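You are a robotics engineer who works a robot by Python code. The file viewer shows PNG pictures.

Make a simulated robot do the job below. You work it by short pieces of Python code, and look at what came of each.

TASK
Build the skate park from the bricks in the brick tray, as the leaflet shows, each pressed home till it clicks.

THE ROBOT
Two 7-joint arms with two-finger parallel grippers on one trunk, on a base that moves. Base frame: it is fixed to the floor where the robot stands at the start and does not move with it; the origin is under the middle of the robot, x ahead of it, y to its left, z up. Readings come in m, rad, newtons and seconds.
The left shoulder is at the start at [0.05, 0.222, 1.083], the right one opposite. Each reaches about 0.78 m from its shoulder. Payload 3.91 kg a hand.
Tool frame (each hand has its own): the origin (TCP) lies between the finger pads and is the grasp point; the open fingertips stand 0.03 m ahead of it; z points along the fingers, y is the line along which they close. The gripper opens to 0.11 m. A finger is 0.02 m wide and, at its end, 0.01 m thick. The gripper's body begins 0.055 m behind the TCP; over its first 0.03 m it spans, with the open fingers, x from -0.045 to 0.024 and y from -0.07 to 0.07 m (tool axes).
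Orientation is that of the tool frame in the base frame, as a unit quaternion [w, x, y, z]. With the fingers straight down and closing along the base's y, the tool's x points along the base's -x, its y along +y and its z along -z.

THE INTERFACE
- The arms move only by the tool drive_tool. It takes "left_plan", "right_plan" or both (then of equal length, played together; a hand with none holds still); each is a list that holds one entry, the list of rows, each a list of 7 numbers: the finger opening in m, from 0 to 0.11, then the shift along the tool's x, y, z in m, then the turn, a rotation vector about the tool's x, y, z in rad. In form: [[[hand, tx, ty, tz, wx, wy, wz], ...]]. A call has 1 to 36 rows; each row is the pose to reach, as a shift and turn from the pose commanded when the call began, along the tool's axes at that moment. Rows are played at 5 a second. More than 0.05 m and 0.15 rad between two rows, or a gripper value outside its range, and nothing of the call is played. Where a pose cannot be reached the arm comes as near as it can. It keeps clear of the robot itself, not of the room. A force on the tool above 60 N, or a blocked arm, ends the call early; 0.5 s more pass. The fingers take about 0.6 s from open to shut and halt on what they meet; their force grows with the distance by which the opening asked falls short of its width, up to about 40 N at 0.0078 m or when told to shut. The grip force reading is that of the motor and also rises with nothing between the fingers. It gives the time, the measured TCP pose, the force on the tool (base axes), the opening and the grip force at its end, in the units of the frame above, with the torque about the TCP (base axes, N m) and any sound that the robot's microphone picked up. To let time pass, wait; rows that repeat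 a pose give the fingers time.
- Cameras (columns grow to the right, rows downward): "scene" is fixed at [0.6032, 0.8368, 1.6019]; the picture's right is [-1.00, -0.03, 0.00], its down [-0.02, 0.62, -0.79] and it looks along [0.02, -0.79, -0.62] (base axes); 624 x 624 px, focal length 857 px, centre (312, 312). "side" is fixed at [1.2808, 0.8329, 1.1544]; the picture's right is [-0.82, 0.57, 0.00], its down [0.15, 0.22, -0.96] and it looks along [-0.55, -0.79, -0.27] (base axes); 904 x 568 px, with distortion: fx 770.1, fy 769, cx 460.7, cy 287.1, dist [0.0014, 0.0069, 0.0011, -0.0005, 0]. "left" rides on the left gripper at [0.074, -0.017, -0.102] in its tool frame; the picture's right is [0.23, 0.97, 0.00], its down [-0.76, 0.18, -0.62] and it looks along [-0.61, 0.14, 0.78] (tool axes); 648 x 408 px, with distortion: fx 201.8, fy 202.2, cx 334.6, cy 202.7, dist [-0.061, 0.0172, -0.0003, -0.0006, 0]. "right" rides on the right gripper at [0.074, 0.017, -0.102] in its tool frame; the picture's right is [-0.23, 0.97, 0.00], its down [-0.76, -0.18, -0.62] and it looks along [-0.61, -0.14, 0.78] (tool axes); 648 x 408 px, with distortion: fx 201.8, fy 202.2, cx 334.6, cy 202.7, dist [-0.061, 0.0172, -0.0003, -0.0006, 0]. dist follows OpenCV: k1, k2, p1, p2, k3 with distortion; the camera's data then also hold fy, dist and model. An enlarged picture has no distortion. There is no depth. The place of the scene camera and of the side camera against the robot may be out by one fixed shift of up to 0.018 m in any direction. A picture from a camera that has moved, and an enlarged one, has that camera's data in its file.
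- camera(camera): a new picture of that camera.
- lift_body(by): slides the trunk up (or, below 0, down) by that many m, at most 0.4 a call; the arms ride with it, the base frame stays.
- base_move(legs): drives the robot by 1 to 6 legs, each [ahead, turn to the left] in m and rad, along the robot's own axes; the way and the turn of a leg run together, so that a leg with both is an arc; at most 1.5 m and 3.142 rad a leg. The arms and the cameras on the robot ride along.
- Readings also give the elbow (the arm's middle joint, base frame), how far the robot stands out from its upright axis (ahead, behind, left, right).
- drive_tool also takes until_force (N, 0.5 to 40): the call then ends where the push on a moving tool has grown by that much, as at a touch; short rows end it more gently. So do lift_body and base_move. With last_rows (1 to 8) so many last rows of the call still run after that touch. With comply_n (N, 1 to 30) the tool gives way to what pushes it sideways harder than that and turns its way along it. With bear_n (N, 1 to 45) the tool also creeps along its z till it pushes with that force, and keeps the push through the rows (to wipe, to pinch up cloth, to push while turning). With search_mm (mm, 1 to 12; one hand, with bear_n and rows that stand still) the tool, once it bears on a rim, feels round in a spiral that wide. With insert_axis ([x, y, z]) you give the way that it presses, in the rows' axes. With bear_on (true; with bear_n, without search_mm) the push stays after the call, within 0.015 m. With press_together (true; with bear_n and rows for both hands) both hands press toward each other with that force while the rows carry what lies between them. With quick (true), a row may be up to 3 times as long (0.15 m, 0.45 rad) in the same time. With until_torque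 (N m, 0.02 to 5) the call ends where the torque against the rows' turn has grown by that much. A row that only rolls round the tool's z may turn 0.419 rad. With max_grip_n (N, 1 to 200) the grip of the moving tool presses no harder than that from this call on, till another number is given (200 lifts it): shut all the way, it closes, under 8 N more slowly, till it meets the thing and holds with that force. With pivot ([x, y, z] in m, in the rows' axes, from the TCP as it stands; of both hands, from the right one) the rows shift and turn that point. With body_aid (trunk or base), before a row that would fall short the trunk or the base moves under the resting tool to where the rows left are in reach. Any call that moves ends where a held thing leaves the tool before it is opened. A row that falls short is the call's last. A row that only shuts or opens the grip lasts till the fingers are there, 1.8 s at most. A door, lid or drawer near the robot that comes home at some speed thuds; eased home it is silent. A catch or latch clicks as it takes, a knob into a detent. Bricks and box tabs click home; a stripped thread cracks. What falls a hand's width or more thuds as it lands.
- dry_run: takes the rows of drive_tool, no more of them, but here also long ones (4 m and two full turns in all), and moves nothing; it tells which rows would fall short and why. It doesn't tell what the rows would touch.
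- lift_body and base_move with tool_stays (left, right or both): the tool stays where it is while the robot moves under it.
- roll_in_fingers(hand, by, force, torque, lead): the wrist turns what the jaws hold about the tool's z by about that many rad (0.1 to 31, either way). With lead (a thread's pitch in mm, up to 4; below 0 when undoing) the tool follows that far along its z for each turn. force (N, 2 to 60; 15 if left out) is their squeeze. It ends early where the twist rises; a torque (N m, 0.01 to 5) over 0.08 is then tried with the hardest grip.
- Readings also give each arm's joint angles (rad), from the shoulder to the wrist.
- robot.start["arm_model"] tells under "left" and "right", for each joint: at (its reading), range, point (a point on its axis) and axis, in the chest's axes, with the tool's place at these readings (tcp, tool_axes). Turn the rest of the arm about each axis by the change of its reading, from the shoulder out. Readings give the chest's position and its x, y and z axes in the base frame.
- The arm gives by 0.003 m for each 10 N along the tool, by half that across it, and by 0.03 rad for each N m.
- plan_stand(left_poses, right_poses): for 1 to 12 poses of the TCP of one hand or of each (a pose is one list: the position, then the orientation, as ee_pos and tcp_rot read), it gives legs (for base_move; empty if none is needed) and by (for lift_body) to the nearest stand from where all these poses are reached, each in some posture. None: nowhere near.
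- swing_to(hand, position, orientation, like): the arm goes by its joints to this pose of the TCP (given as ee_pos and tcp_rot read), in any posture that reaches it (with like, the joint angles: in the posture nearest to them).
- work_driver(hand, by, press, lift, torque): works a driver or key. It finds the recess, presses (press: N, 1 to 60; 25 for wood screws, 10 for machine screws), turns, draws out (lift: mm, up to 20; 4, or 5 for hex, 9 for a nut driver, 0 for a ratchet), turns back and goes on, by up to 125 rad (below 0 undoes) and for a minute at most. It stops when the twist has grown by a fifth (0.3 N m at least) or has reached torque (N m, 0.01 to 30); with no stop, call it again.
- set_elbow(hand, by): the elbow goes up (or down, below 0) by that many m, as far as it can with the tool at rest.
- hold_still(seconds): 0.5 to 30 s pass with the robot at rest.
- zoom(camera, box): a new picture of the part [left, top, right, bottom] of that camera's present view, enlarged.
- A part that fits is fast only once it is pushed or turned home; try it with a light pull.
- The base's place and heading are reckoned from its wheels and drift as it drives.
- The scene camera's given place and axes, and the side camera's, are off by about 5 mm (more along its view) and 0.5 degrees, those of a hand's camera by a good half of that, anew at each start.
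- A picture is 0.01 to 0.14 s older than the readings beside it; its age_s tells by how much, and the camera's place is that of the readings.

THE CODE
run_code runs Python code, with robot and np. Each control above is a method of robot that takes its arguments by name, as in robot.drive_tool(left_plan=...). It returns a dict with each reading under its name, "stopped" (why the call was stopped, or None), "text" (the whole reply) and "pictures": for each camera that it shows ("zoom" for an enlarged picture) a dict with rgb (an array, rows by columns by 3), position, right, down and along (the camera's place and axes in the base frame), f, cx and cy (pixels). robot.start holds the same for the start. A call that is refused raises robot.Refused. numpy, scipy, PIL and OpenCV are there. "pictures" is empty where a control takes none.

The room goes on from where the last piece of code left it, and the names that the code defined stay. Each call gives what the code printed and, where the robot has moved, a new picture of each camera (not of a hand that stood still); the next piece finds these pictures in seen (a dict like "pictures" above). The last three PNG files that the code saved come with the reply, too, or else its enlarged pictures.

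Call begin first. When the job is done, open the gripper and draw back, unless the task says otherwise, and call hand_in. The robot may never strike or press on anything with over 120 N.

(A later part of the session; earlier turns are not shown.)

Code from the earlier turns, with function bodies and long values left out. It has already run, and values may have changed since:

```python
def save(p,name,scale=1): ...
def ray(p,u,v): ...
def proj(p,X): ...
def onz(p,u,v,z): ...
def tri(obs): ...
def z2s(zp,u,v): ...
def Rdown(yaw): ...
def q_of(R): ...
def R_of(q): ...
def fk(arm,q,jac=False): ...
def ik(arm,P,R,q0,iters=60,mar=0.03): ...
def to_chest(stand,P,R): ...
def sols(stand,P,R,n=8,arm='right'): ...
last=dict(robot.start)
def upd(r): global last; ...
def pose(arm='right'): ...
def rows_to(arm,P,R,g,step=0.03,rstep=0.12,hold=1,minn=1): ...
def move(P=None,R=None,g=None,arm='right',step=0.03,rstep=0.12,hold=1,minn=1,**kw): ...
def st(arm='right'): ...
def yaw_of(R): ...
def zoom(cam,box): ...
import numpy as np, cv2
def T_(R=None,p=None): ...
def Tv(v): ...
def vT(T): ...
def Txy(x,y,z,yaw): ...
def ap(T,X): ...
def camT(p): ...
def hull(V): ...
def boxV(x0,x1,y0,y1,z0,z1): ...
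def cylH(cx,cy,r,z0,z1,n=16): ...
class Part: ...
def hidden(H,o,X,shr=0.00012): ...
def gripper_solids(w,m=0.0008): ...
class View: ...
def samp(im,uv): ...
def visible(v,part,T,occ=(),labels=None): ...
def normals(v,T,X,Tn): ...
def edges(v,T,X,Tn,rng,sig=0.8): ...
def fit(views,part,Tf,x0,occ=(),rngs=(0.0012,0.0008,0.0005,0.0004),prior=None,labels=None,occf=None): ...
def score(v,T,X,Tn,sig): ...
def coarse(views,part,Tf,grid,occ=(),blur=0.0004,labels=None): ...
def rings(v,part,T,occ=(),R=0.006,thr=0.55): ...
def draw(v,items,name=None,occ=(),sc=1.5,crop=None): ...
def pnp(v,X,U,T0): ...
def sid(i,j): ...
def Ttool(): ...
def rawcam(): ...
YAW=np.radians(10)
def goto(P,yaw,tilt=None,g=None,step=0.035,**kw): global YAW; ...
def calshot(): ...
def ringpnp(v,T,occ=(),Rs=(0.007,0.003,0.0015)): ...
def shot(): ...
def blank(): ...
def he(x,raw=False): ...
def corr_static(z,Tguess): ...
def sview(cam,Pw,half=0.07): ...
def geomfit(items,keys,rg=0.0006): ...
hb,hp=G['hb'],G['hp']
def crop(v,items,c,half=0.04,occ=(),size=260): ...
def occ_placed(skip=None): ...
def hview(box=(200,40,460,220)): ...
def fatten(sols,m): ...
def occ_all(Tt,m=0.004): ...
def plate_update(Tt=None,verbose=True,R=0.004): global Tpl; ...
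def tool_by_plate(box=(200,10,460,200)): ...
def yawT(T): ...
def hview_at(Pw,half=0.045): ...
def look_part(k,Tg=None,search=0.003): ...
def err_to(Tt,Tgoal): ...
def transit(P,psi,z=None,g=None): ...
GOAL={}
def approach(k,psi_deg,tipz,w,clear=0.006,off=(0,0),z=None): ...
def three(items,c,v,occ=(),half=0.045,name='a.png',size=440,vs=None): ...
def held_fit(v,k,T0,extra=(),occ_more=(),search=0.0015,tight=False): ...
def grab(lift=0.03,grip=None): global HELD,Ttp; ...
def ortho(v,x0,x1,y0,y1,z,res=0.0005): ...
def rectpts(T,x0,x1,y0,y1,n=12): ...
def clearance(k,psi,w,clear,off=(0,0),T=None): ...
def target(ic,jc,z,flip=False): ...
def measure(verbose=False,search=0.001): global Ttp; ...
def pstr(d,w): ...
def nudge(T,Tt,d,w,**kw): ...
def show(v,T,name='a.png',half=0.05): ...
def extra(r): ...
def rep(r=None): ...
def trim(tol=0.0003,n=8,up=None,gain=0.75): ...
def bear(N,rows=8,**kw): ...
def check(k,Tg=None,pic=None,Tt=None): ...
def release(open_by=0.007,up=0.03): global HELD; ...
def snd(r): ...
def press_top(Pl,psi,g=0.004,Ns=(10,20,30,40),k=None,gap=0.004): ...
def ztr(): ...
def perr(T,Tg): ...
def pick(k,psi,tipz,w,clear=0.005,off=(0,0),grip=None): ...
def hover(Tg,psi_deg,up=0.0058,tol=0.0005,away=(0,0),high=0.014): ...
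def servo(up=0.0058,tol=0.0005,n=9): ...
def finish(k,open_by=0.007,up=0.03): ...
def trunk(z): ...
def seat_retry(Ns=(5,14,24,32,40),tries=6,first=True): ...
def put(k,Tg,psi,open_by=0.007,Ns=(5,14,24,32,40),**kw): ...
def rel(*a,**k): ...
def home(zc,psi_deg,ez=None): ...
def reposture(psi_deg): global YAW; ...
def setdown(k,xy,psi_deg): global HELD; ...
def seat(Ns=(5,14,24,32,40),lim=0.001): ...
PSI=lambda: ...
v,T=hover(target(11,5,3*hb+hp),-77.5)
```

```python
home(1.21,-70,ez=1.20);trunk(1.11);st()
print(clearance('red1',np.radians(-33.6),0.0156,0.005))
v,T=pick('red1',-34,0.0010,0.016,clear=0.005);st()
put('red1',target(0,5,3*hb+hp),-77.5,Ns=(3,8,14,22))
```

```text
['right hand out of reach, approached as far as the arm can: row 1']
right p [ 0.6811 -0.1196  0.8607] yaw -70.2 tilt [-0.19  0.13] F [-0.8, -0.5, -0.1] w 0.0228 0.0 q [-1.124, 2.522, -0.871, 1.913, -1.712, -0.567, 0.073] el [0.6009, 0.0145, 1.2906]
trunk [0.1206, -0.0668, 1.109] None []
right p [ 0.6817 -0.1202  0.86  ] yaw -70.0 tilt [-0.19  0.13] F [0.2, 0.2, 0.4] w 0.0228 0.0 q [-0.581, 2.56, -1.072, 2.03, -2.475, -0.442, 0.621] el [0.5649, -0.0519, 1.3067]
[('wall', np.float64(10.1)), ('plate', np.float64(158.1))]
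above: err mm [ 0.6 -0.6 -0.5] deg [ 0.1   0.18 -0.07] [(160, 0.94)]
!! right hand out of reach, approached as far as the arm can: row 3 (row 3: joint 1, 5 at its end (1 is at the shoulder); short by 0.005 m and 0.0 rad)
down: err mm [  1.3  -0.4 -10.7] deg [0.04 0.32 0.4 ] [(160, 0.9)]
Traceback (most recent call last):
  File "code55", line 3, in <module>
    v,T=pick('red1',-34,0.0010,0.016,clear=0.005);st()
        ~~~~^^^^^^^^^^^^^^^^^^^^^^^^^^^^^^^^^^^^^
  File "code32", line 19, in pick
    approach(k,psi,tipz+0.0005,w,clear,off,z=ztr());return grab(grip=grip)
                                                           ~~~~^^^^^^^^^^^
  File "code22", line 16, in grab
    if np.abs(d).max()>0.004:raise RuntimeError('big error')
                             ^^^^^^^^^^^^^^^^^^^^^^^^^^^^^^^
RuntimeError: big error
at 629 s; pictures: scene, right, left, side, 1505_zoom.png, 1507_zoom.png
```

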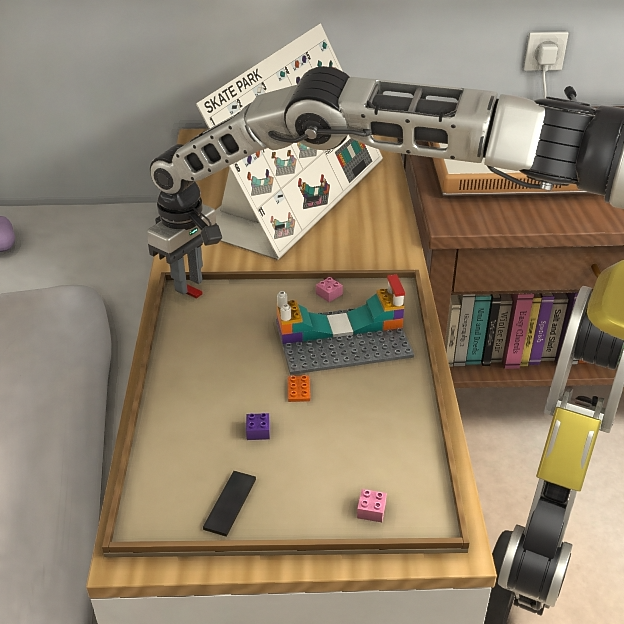

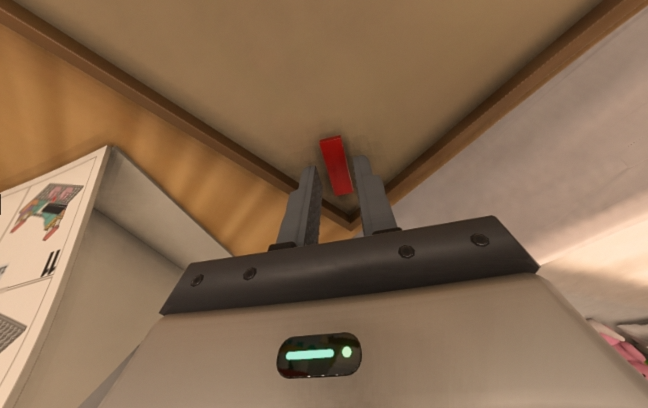

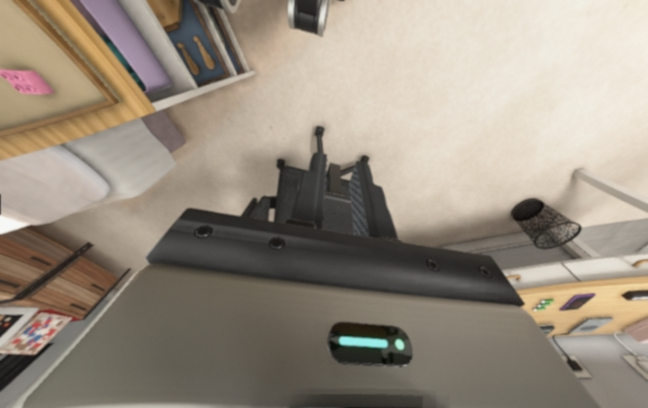

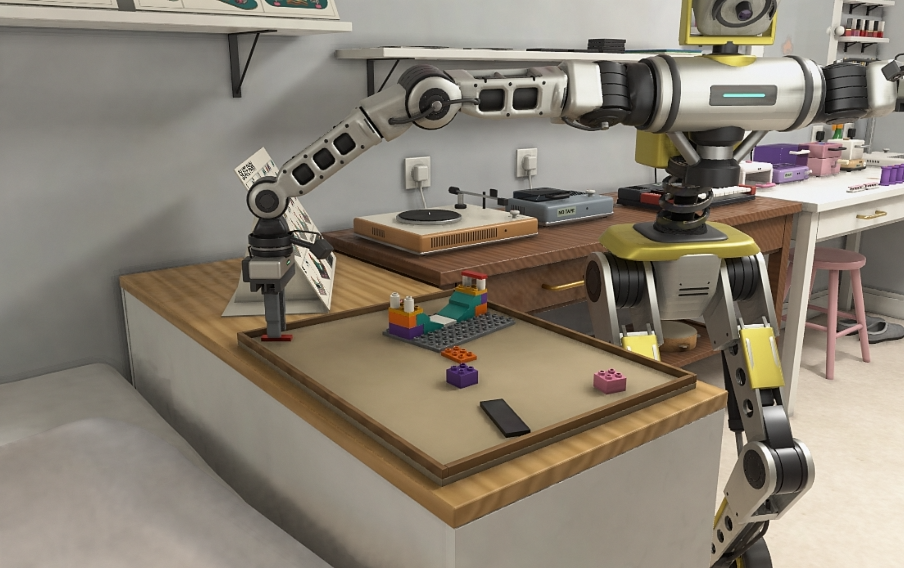

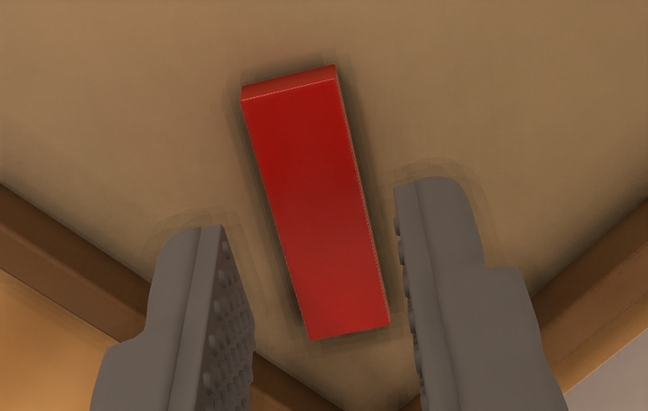

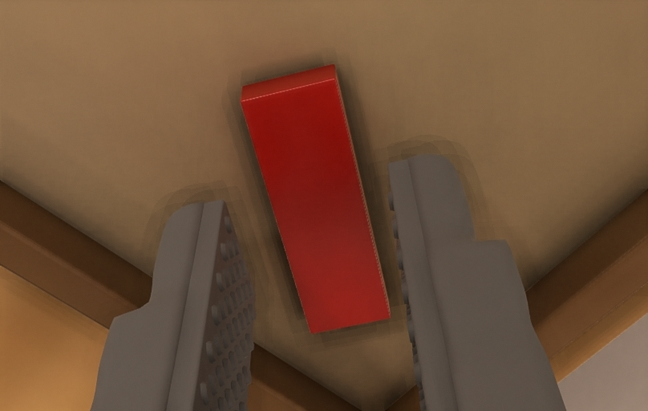

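```python
def reposture(psi_deg):
    global YAW
    p,R=pose();move([p[0],p[1],max(p[2],0.87)],None,hold=0);goto((0.78,0.02,0.91),np.radians(psi_deg),hold=0)
    p,R=pose();assert p[2]>0.88 and p[1]>-0.08
    stand=(*last['chest position'][:2],1.16,last['chest position'][2]);Pc,Rc=to_chest(stand,p,R)
    q,e,el=ik('right',Pc,Rc,[1.5,1.6,-1.5,1.5,-1.5,1.55,-2.15-YAW]);print('like',np.round(q,2),e)
    r=upd(robot.swing_to(hand='right',position=[float(x) for x in p],orientation=q_of(R),like=[float(x) for x in q]));print(r['stopped'],snd(r));st()
reposture(-50)
v,T=pick('red1',-34,0.0010,0.016,clear=0.005);st()
v,T=hover(target(0,5,3*hb+hp),-77.5);show(v,T,half=0.04)
```

```text
['right hand out of reach, approached as far as the arm can: row 9 (row 9: joint 2, 5 at its end (1 is at the shoulder); short by 0.009 m and 0.0 rad)']
like [ 1.47  1.69 -1.54  1.5  -1.55  1.5  -1.34] 3.051859959626453e-05
None []
right p [ 0.791  -0.0171  0.9028] yaw -48.2 tilt [-0.21  0.09] F [-0.9, -0.6, 0.0] w 0.0255 0.0 q [1.171, 1.698, -1.267, 1.497, -1.51, 1.48, -1.337] el [0.6107, -0.2403, 1.1193]
above: err mm [ 1.2 -3.1  0.8] deg [ 0.43 -0.06 -0.08] [(159, 0.97)]
above: err mm [0.1 0.7 0.1] deg [-0.23  0.03  0.08] [(160, 0.79)]
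down: err mm [ 0.1  1.5 -2.4] deg [-0.22 -0.01  0.16] [(160, 0.86)]
final: err mm [ 0.   0.1 -0.5] deg [0.25 0.11 0.09] [(159, 0.91)]
grip 0.0145 39.9 [0.3, -0.2, -0.7]
lifted 0.0145 40.4 []
in hand vs plan (mm, mrad) [ -1.   -0.3  -1.3 -10.3  57.6  -2.4] [(80, 0.76)]
right p [ 0.8581 -0.2938  0.7899] yaw -33.6 tilt [ 0.08 -0.14] F [0.3, -0.3, -0.4] w 0.0145 40.4 q [1.293, 1.759, -2.142, 0.752, -0.859, 1.08, -2.604] el [0.5984, -0.264, 1.1052]
  hand-only diff [ 0.   0.1  0.2  3.4  3.6 -0.2]
high err(i,j,z) mm [ -2.03   0.98 -14.51] deg [ 0.95 -1.02 -0.37] [(78, 0.95), (76, 0.93), (68, 0.84)]
err(i,j,z) mm [ 0.08  0.44 -4.99] deg [-0.04  0.25 -0.07]
at 652 s; pictures: scene, right, side, a.png
```

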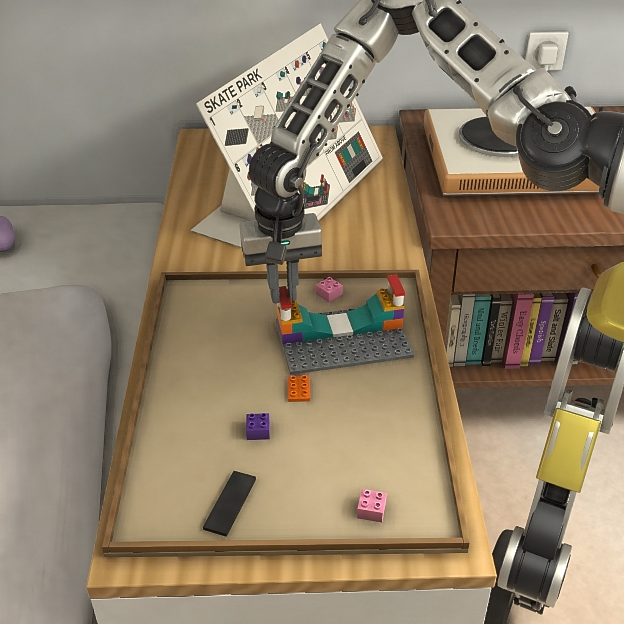

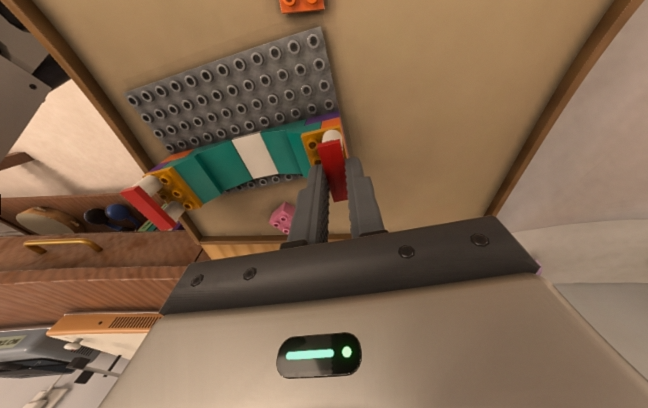

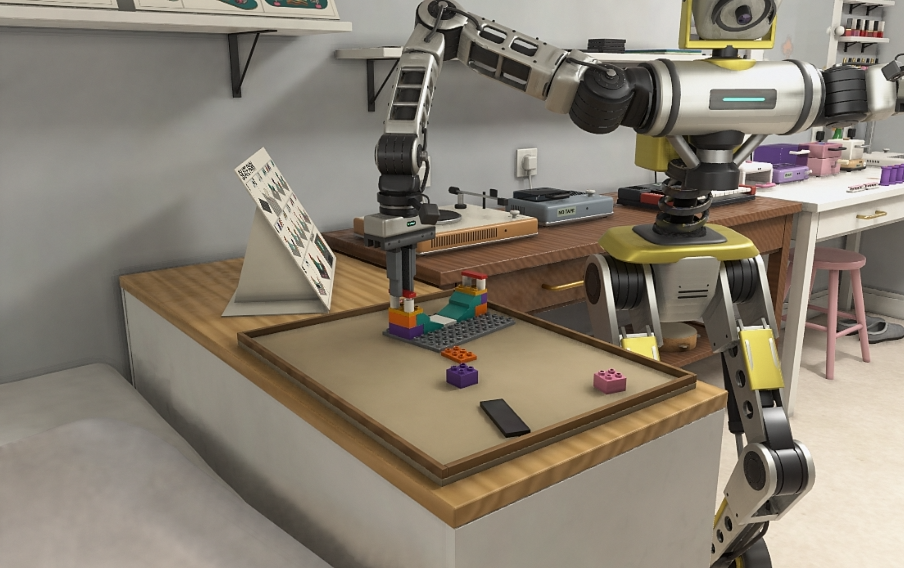

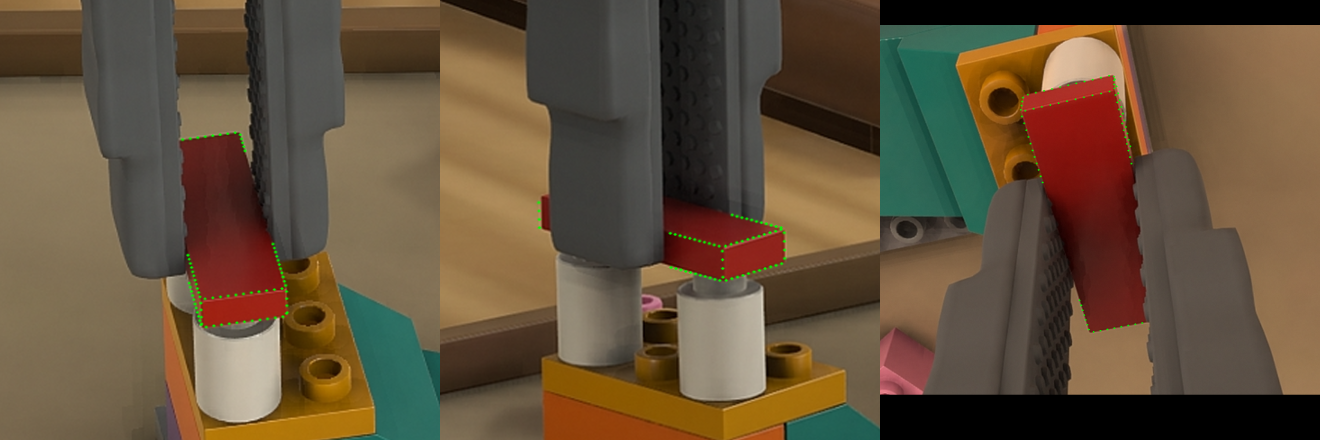

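```python
if seat_retry(Ns=(3,8,14,22)):finish('red1')
else:show(*GOAL['last'],half=0.04)
st()
```

```text
3 N: err(i,j,z) mm [ 0.33  0.68 -4.18] deg [ 0.04  0.12 -0.03] F [-0.4, -0.5, 3.2] slip [0. 0. 0.] []
on the stud tops
err(i,j,z) mm [ 0.27  0.7  -4.2 ] deg [ 0.01  0.2  -0.03]
err(i,j,z) mm [ 0.06 -0.29 -4.25] deg [ 0.04  0.24 -0.02]
plate moved [-0.69 -0.07] 0.06 48 0.06
3 N: err(i,j,z) mm [ 0.26 -0.3  -2.94] deg [0.01 0.17 0.06] F [-0.5, 0.8, 1.8] slip [0. 0. 0.] []
8 N: err(i,j,z) mm [ 0.3  -0.32 -0.12] deg [0.02 0.16 0.08] F [0.3, 0.4, 8.7] slip [-0.  -0.1 -0.1] []
14 N: err(i,j,z) mm [ 0.33 -0.26  0.02] deg [0.14 0.13 0.07] F [-1.3, -2.2, 13.7] slip [-0. -0.  0.] ['heard: click']
[]
released []
check red1 err(i,j,z) mm [ 0.38  0.38 -0.21] deg [-0.19 -0.19  0.21] [(160, 0.91), (159, 0.92)]
PLACED red1
right p [ 0.6879 -0.1826  0.8842] yaw -76.3 tilt [-0.3  -0.93] F [0.4, -0.3, -0.2] w 0.0225 0.1 q [0.801, 2.327, -1.471, 1.984, -1.248, 0.958, -1.065] el [0.504, -0.3239, 1.236]
at 667 s; pictures: scene, right, side, a.png
```

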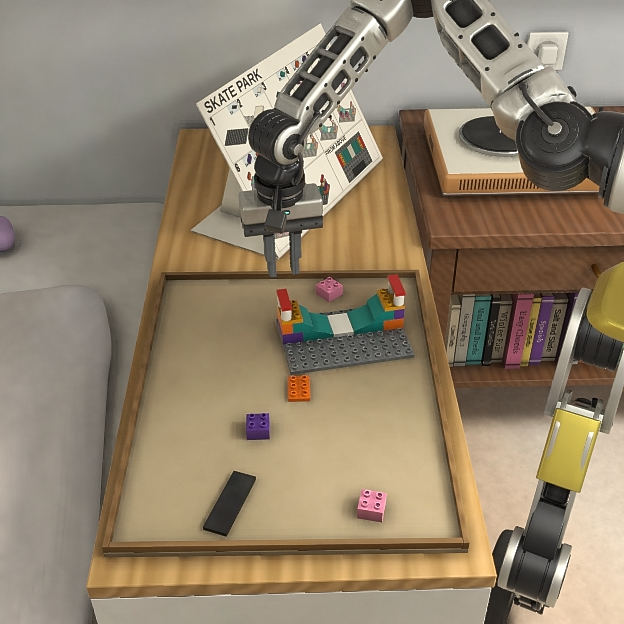

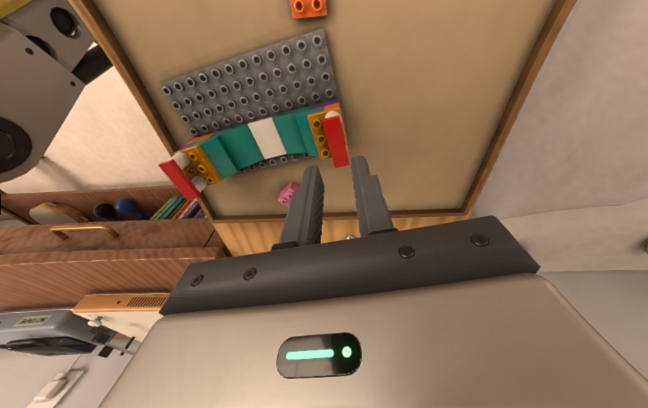

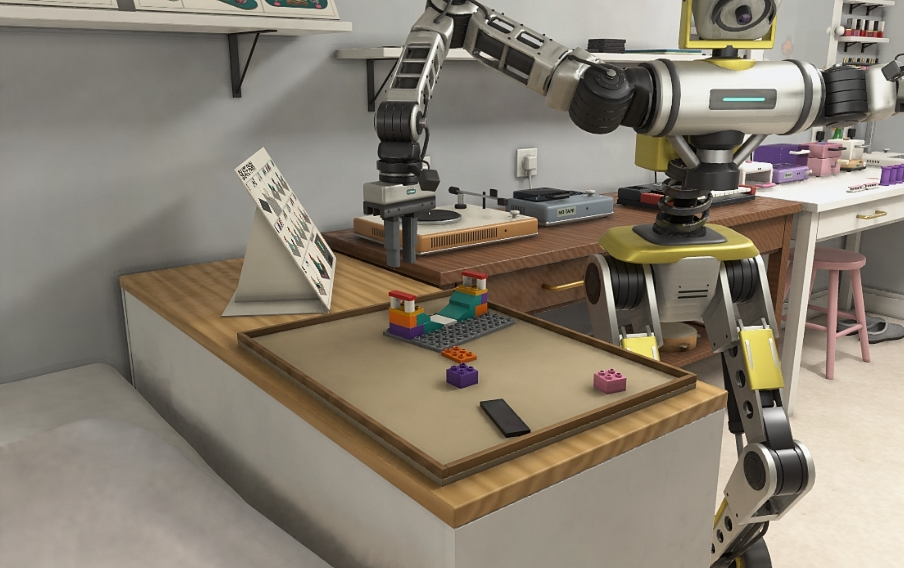

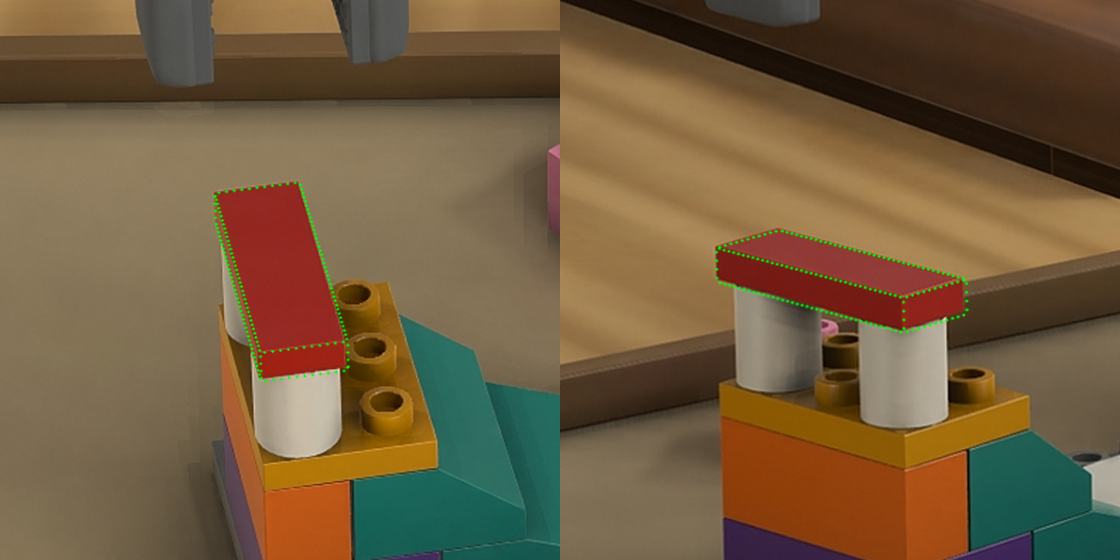

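```python
home(1.16,-120,ez=1.15)
print(clearance('pink1',np.radians(-135.2),0.0316,0.005))
v,T=pick('pink1',-135,0.0075,0.032,clear=0.005);st()
put('pink1',target(3.5,0.5,0),12.5,Ns=(5,12,20,28,36))
```

```text
trunk [0.1211, -0.067, 1.1578] None []
[]
right p [ 0.6806 -0.121   0.8603] yaw -120.2 tilt [-0.08 -0.31] F [-0.5, -0.3, -0.2] w 0.0225 0.0 q [1.539, 2.119, -1.934, 1.986, -1.721, 1.215, 0.009] el [0.5322, -0.3426, 1.1546]
[('wall', np.float64(15.4)), ('plate', np.float64(23.1))]
above: err mm [0.7 2.  0.1] deg [ 0.28 -0.02 -0.2 ] [(378, 0.72)]
above: err mm [0.2 0.1 0.4] deg [0.09 0.04 0.26] [(377, 0.75)]
down: err mm [ 0.3 -0.8 -0.8] deg [-0.38 -0.04 -0.14] [(355, 0.7)]
final: err mm [-0.8 -0.3  0.2] deg [ 0.08 -0.01 -0.1 ] [(375, 0.69)]
grip 0.0301 40.6 [0.0, 0.9, 0.1]
lifted 0.0301 40.5 []
in hand vs plan (mm, mrad) [-1.1  0.4  0.  -2.6  9.5 -3.9] [(303, 0.75)]
right p [ 0.6246 -0.2961  0.7969] yaw -135.0 tilt [ 0.04 -0.11] F [0.7, 0.1, -0.2] w 0.0301 40.5 q [1.096, 2.295, -2.22, 1.881, -1.491, 0.529, -0.199] el [0.4923, -0.3573, 1.2358]
  hand-only diff [-0.4  0.1 -0.8  1.2 -0.3 -2.1]
high err(i,j,z) mm [  0.76  -0.12 -13.43] deg [-0.23 -0.31 -0.11] [(303, 0.56), (107, 0.89), (247, 0.67)]
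err(i,j,z) mm [ 0.39  1.1  -7.  ] deg [-0.22 -0.19 -0.07]
err(i,j,z) mm [ 0.12  0.19 -6.98] deg [ 0.37  0.26 -0.12]
err(i,j,z) mm [ 0.14  0.02 -5.96] deg [-0.11 -0.07 -0.1 ]
plate moved [0.04 0.16] 0.01 35 0.07
5 N: err(i,j,z) mm [ 0.11  0.18 -3.11] deg [-0.13 -0.09 -0.13] F [-0.1, -0.6, 5.9] slip [-0. -0. -0.] []
12 N: err(i,j,z) mm [ 0.11  0.18 -0.03] deg [-0.12 -0.03 -0.07] F [-0.3, 0.1, 10.5] slip [-0.  -0.  -0.1] ['heard: click']
[]
released []
check pink1 err(i,j,z) mm [ 0.07  0.   -0.03] deg [-0.53 -0.1  -0.16] [(348, 0.85), (351, 0.82)]
PLACED pink1
right p [ 0.6154 -0.1265  0.826 ] yaw 14.0 tilt [-0.21 -0.14] F [-0.3, -0.3, 0.3] w 0.0381 0.1 q [0.787, 2.04, -1.705, 2.169, -1.791, 0.689, -2.021] el [0.5613, -0.2976, 1.2421]
at 700 s; pictures: scene, right, left, side, a.png
```

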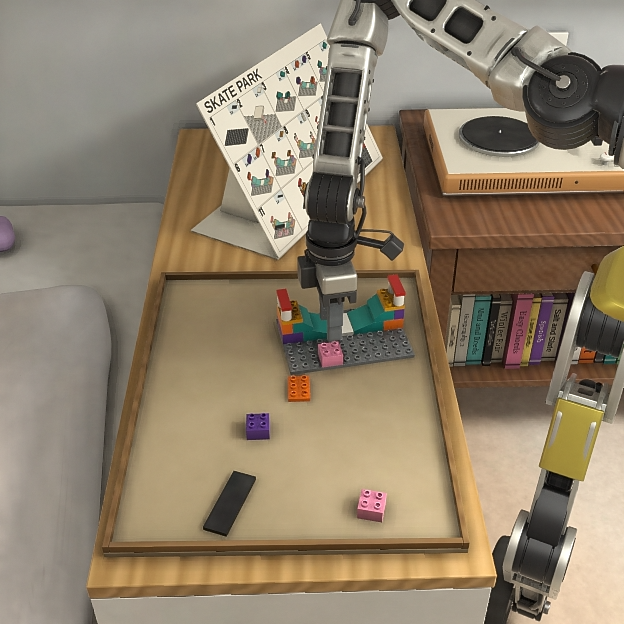

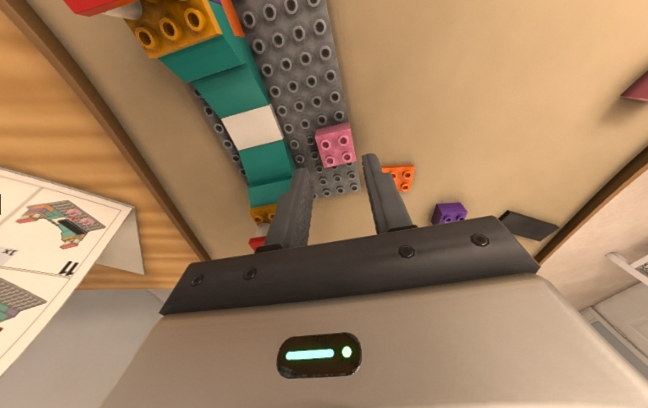

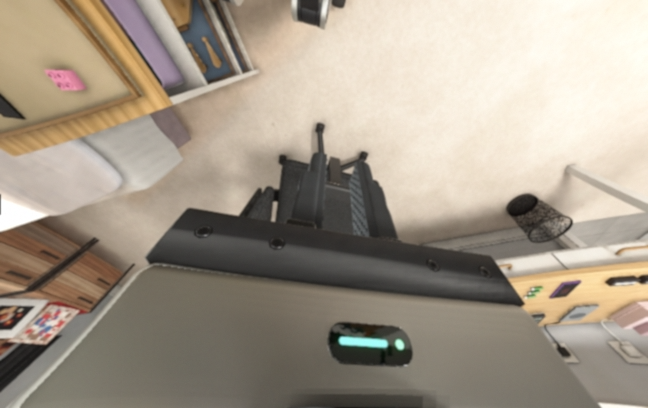

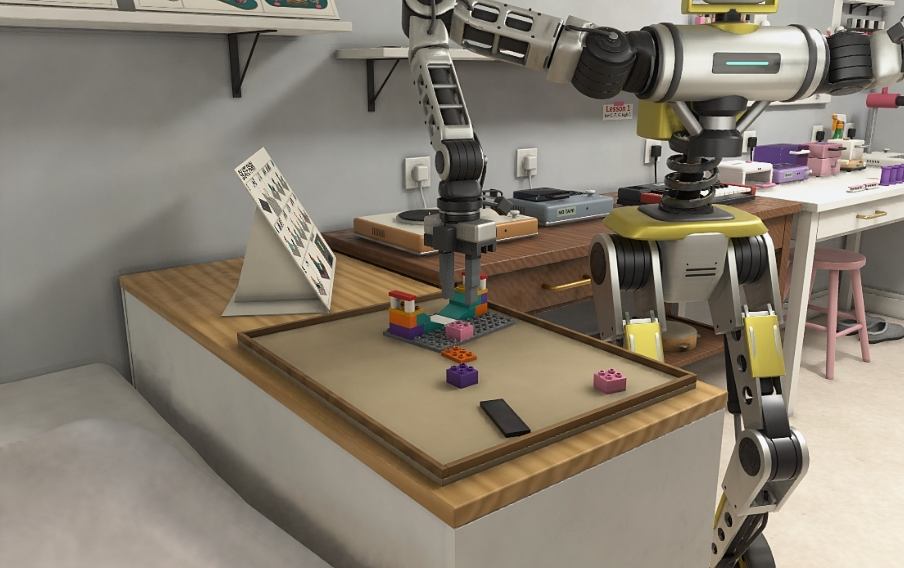

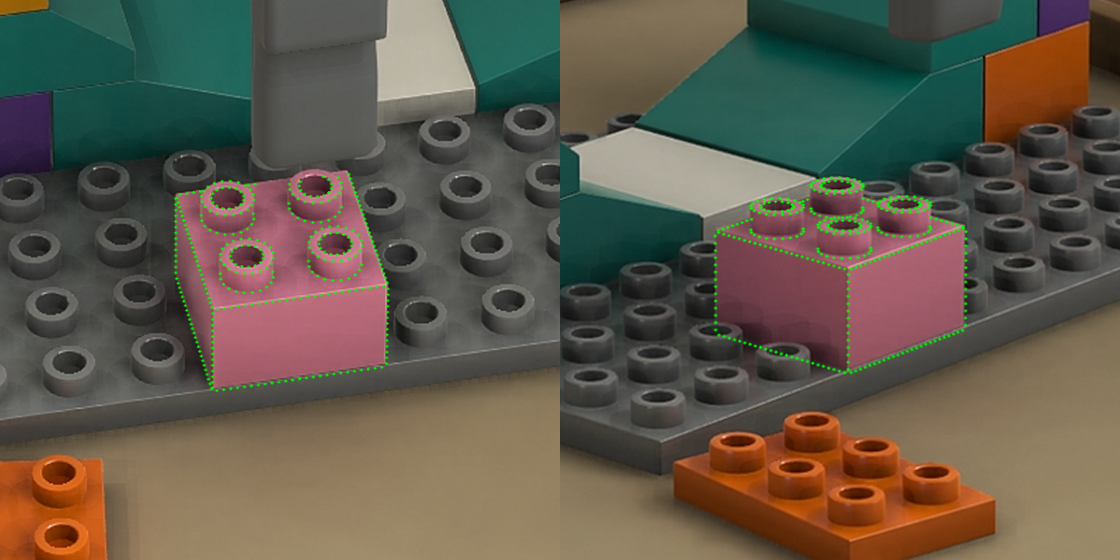

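```python
home(1.20,-60,ez=1.19)
v,T=pick('pink2',-100,0.0075,0.032,clear=0.005);st()
put('pink2',target(7.5,0.5,0),-167.5,Ns=(5,12,20,28,36))
```

```text
trunk [0.1203, -0.0671, 1.1997] None []
[]
right p [ 0.6807 -0.1203  0.8615] yaw -60.0 tilt [ 0.2  -0.11] F [0.4, 0.1, -0.5] w 0.0381 0.0 q [1.637, 2.073, -2.143, 1.92, -1.799, 1.103, -1.021] el [0.5417, -0.3321, 1.1867]
above: err mm [-1.5 -0.7  1.2] deg [-0.09  0.03 -0.52] [(378, 0.75)]
above: err mm [-0.5  0.2 -0.9] deg [-0.13  0.03  0.01] [(378, 0.79)]
down: err mm [ 0.1  0.7 -2. ] deg [-0.09 -0.01  0.18] [(378, 0.83)]
final: err mm [ 1.  -0.3  0.6] deg [-0.13 -0.04  0.17] [(351, 0.81)]
grip 0.0303 40.1 [-0.6, 0.4, 0.2]
lifted 0.0303 40.1 []
in hand vs plan (mm, mrad) [-0.6  0.4 -0.1 -6.2  9.   5.2] [(316, 0.79)]
right p [0.5568 0.1504 0.7959] yaw -100.3 tilt [0.01 0.16] F [0.4, 0.0, 0.4] w 0.0303 40.1 q [1.382, 1.052, -2.089, 1.782, -1.852, 0.934, 0.618] el [0.6375, -0.0643, 1.1618]
  hand-only diff [-0.4  0.  -0.5 -1.9  4.3 -0.3]
high err(i,j,z) mm [  1.28   0.09 -17.05] deg [-0.43  0.13  0.11] [(305, 0.58), (161, 0.82), (242, 0.59)]
err(i,j,z) mm [ 0.04  0.58 -5.24] deg [-0.11  0.17  0.16]
err(i,j,z) mm [-0.13  0.73 -5.64] deg [-0.13  0.07  0.15]
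err(i,j,z) mm [-0.09 -0.13 -5.24] deg [ 0.45  0.11 -0.32]
5 N: err(i,j,z) mm [-0.1   0.   -2.99] deg [ 0.43 -0.01 -0.21] F [-0.5, -0.4, 4.6] slip [ 0.   0.  -0.1] []
12 N: err(i,j,z) mm [-0.12  0.01 -0.13] deg [ 0.24 -0.06 -0.06] F [1.5, -2.7, 10.3] slip [-0. -0. -0.] []
20 N: err(i,j,z) mm [-0.13  0.03  0.09] deg [-0.06 -0.08 -0.05] F [3.6, -0.5, 17.1] slip [-0.   0.  -0.1] ['heard: click']
released []
plate moved [-0.37  0.13] 0.14 29 0.09
check pink2 err(i,j,z) mm [ 0.04 -0.09 -0.07] deg [ 0.04 -0.4  -0.19] [(341, 0.82), (339, 0.82)]
PLACED pink2
right p [ 0.5532 -0.1411  0.8253] yaw -165.9 tilt [0.14 0.71] F [0.3, -0.3, -0.1] w 0.0384 0.0 q [1.059, 2.025, -2.138, 2.281, -2.236, 0.67, 1.428] el [0.5523, -0.3146, 1.2478]
at 732 s; pictures: scene, right, left, side, a.png
```

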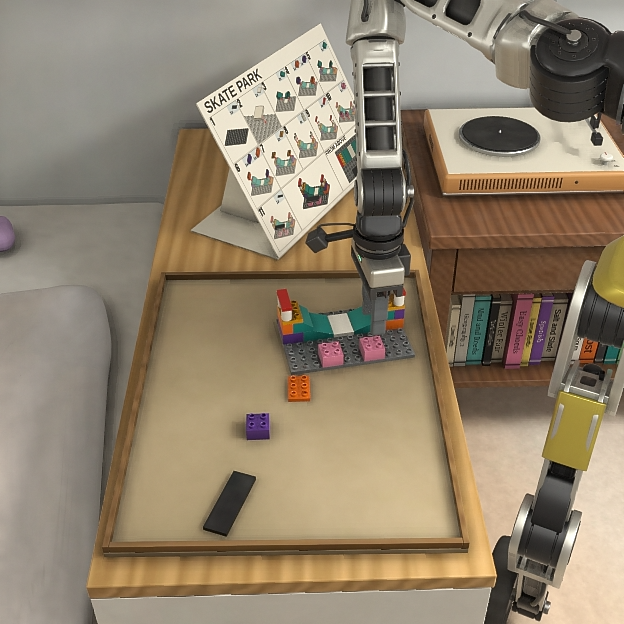

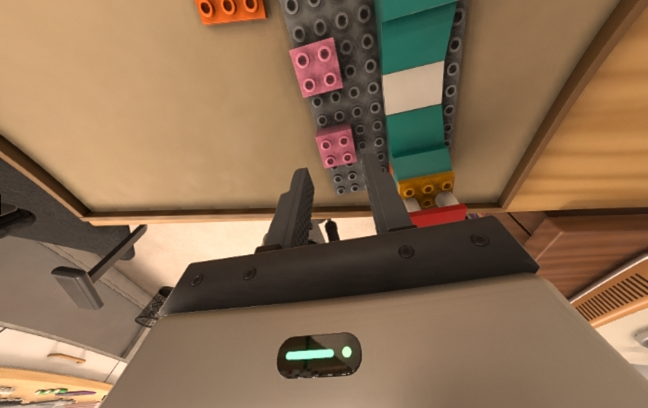

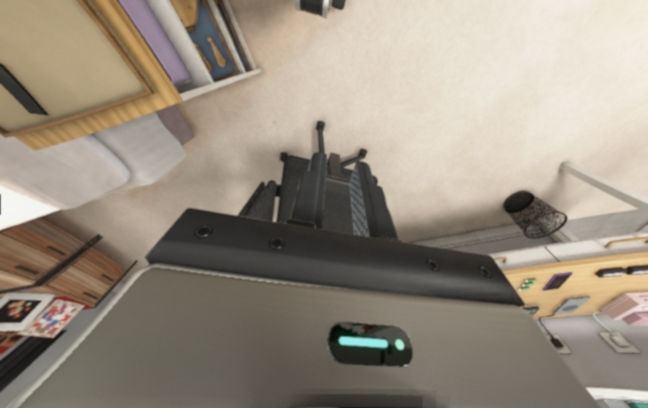

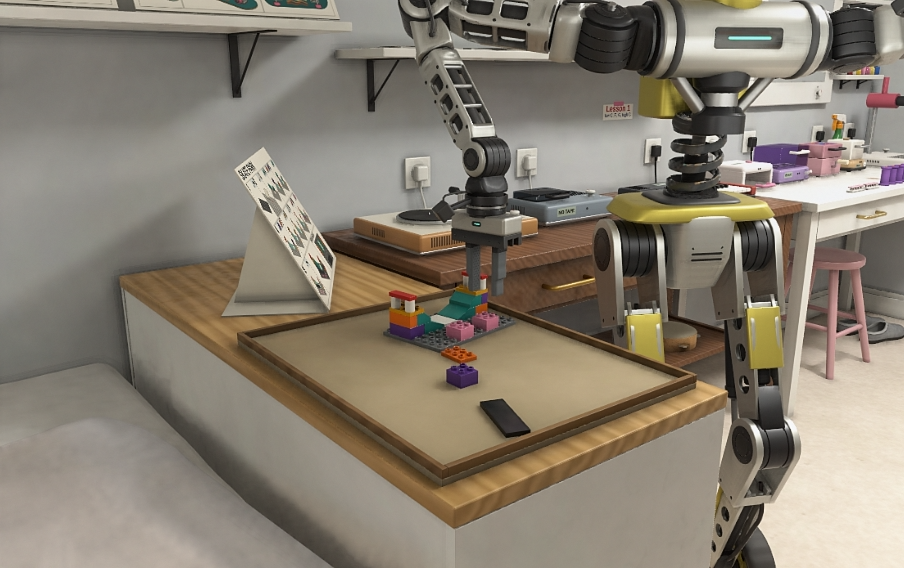

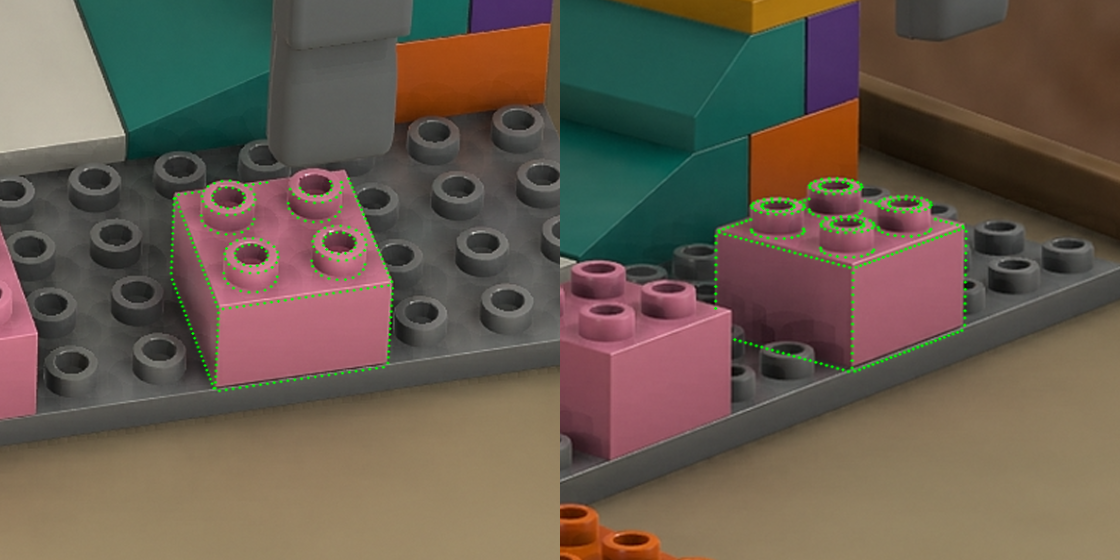

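```python
home(1.16,-120,ez=1.15)
v,T=pick('black',-107,0.0010,0.032,clear=0.005);st()
v,T=hover(target(5.5,0.5,hb),-167.5);show(v,T,half=0.065)
```

```text
trunk [0.1212, -0.0666, 1.1646] None []
[]
right p [ 0.68   -0.1211  0.864 ] yaw -120.4 tilt [0.14 0.21] F [-0.3, 0.1, 0.6] w 0.0384 0.0 q [1.597, 2.145, -1.96, 1.997, -1.744, 1.241, 0.005] el [0.5259, -0.3471, 1.1491]
above: err mm [-2.3 -0.9 -5.2] deg [-0.22  0.01 -0.31] [(319, 0.92)]
above: err mm [-0.2  0.5  0.5] deg [-0.21  0.03  0.19] [(318, 0.92)]
down: err mm [ 1.1 -0.4  0.2] deg [-0.19  0.02  0.25] [(321, 0.95)]
final: err mm [ 0.6  0.3 -1.2] deg [ 0.29  0.06 -0.28] [(321, 0.72)]
grip 0.0302 39.5 [0.1, -0.4, -0.4]
lifted 0.0302 40.2 []
in hand vs plan (mm, mrad) [ -0.9   0.8  -1.3   7.6   5.  -10.9] [(301, 0.89)]
right p [0.7363 0.1476 0.7905] yaw -106.8 tilt [ 0.11 -0.34] F [0.2, 0.0, -0.1] w 0.0302 40.2 q [1.381, 1.098, -1.97, 1.201, -1.44, 1.014, -0.031] el [0.6368, -0.077, 1.1313]
  hand-only diff [-0.9  0.  -1.5 -5.4  8.8  0.2]
high err(i,j,z) mm [ -0.03  -0.33 -15.52] deg [ 0.65 -0.4  -0.  ] [(285, 0.59), (257, 0.82), (239, 0.84)]
err(i,j,z) mm [-1.14  0.01 -5.16] deg [ 0.13 -0.29  0.02]
err(i,j,z) mm [-0.04 -0.36 -6.13] deg [-0.24  0.23  0.01]
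at 753 s; pictures: scene, right, left, side, a.png
```

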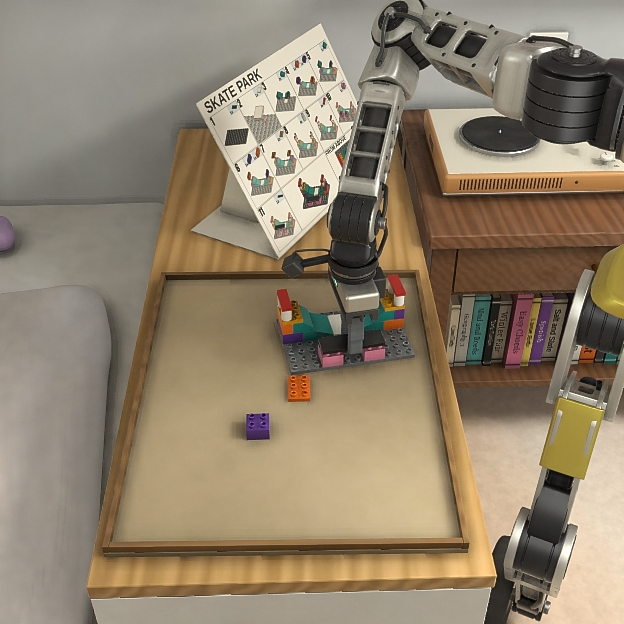

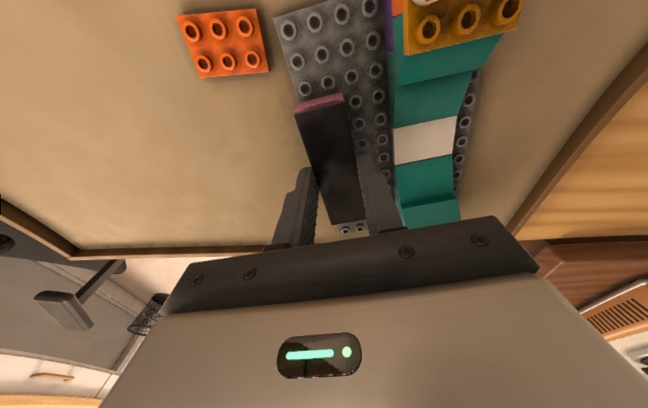

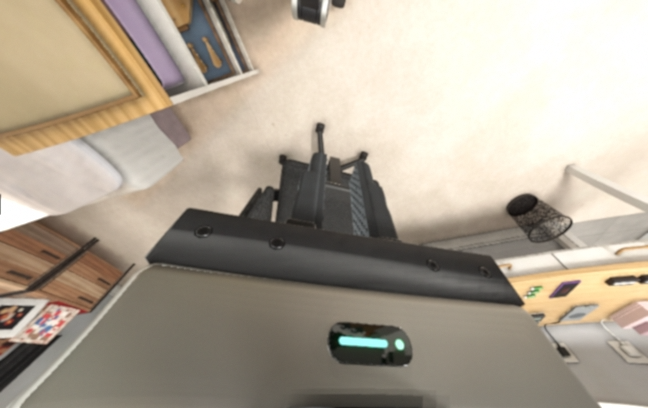

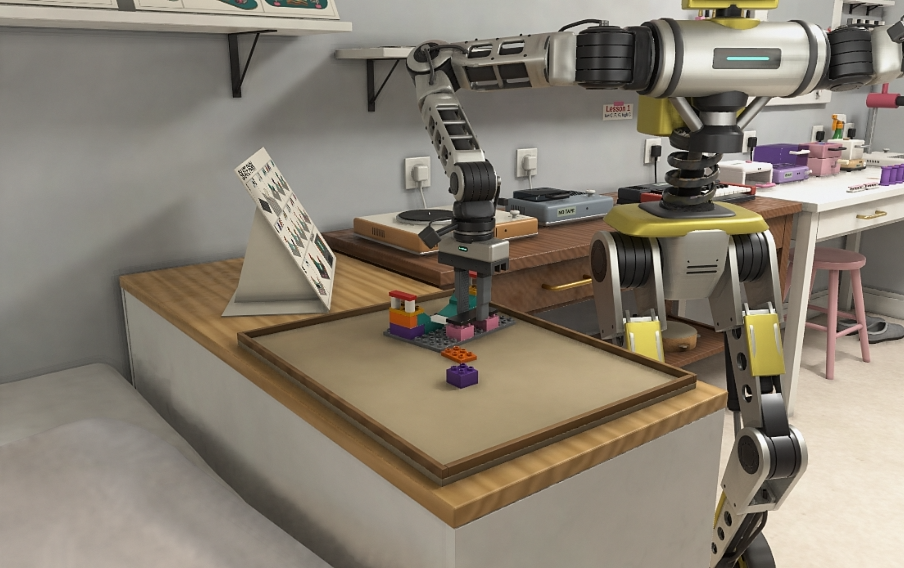

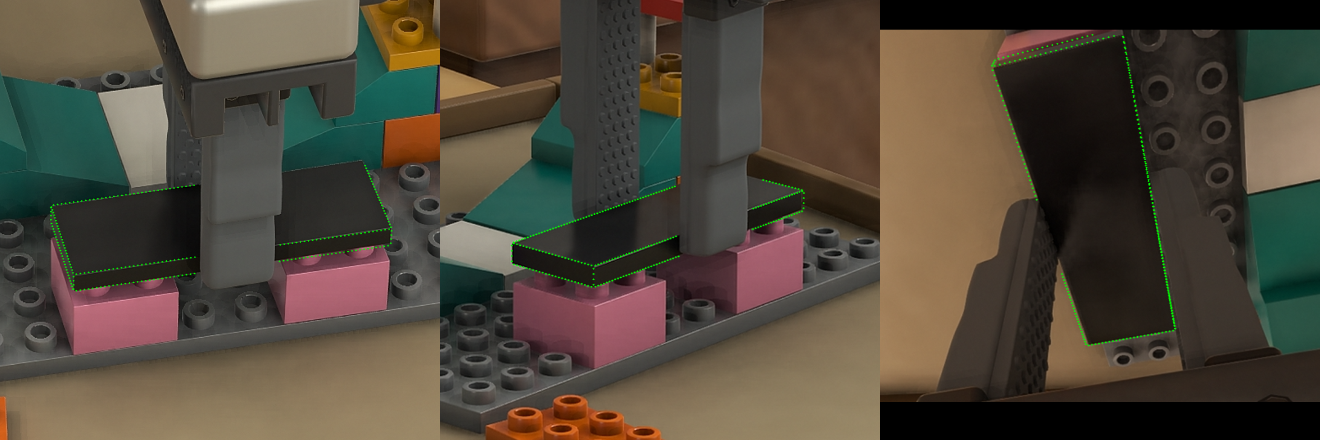

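```python
if seat_retry(Ns=(5,14,24,32,40)):finish('black')
else:show(*GOAL['last'],half=0.065)
st()
```

```text
plate moved [ 0.26 -0.77] 0.25 21 0.11
5 N: err(i,j,z) mm [ 0.29  0.49 -3.74] deg [-0.24  0.07  0.29] F [-0.1, -1.3, 5.5] slip [ 0.1 -0.  -0. ] []
14 N: err(i,j,z) mm [ 0.38  0.52 -3.47] deg [-0.22 -0.01  0.27] F [0.1, -1.2, 13.9] slip [0.1 0.  0.1] []
24 N: err(i,j,z) mm [-0.01  0.49 -0.67] deg [-0.19  0.26  0.39] F [1.1, -2.2, 20.0] slip [-0.4 -0.   0. ] []
plate moved [-0.    0.14] 0.01 19 0.08
32 N: err(i,j,z) mm [-0.09  0.44 -0.35] deg [0.33 0.22 0.54] F [0.3, -5.2, 31.0] slip [-0.1 -0.   0. ] ['heard: click']
released []
plate moved [ 0.26 -0.58] 0.09 23 0.09
check black err(i,j,z) mm [ 0.26  0.46 -0.3 ] deg [-0.38 -0.16 -0.3 ] [(321, 0.75), (321, 0.73)]
PLACED black
right p [ 0.5863 -0.1335  0.8397] yaw -165.4 tilt [-0.24 -0.84] F [-1.0, -0.9, 0.8] w 0.0385 0.1 q [1.55, 2.262, -2.169, 2.272, -1.991, 1.121, 1.014] el [0.4956, -0.3703, 1.1655]
at 765 s; pictures: scene, right, side, a.png
```

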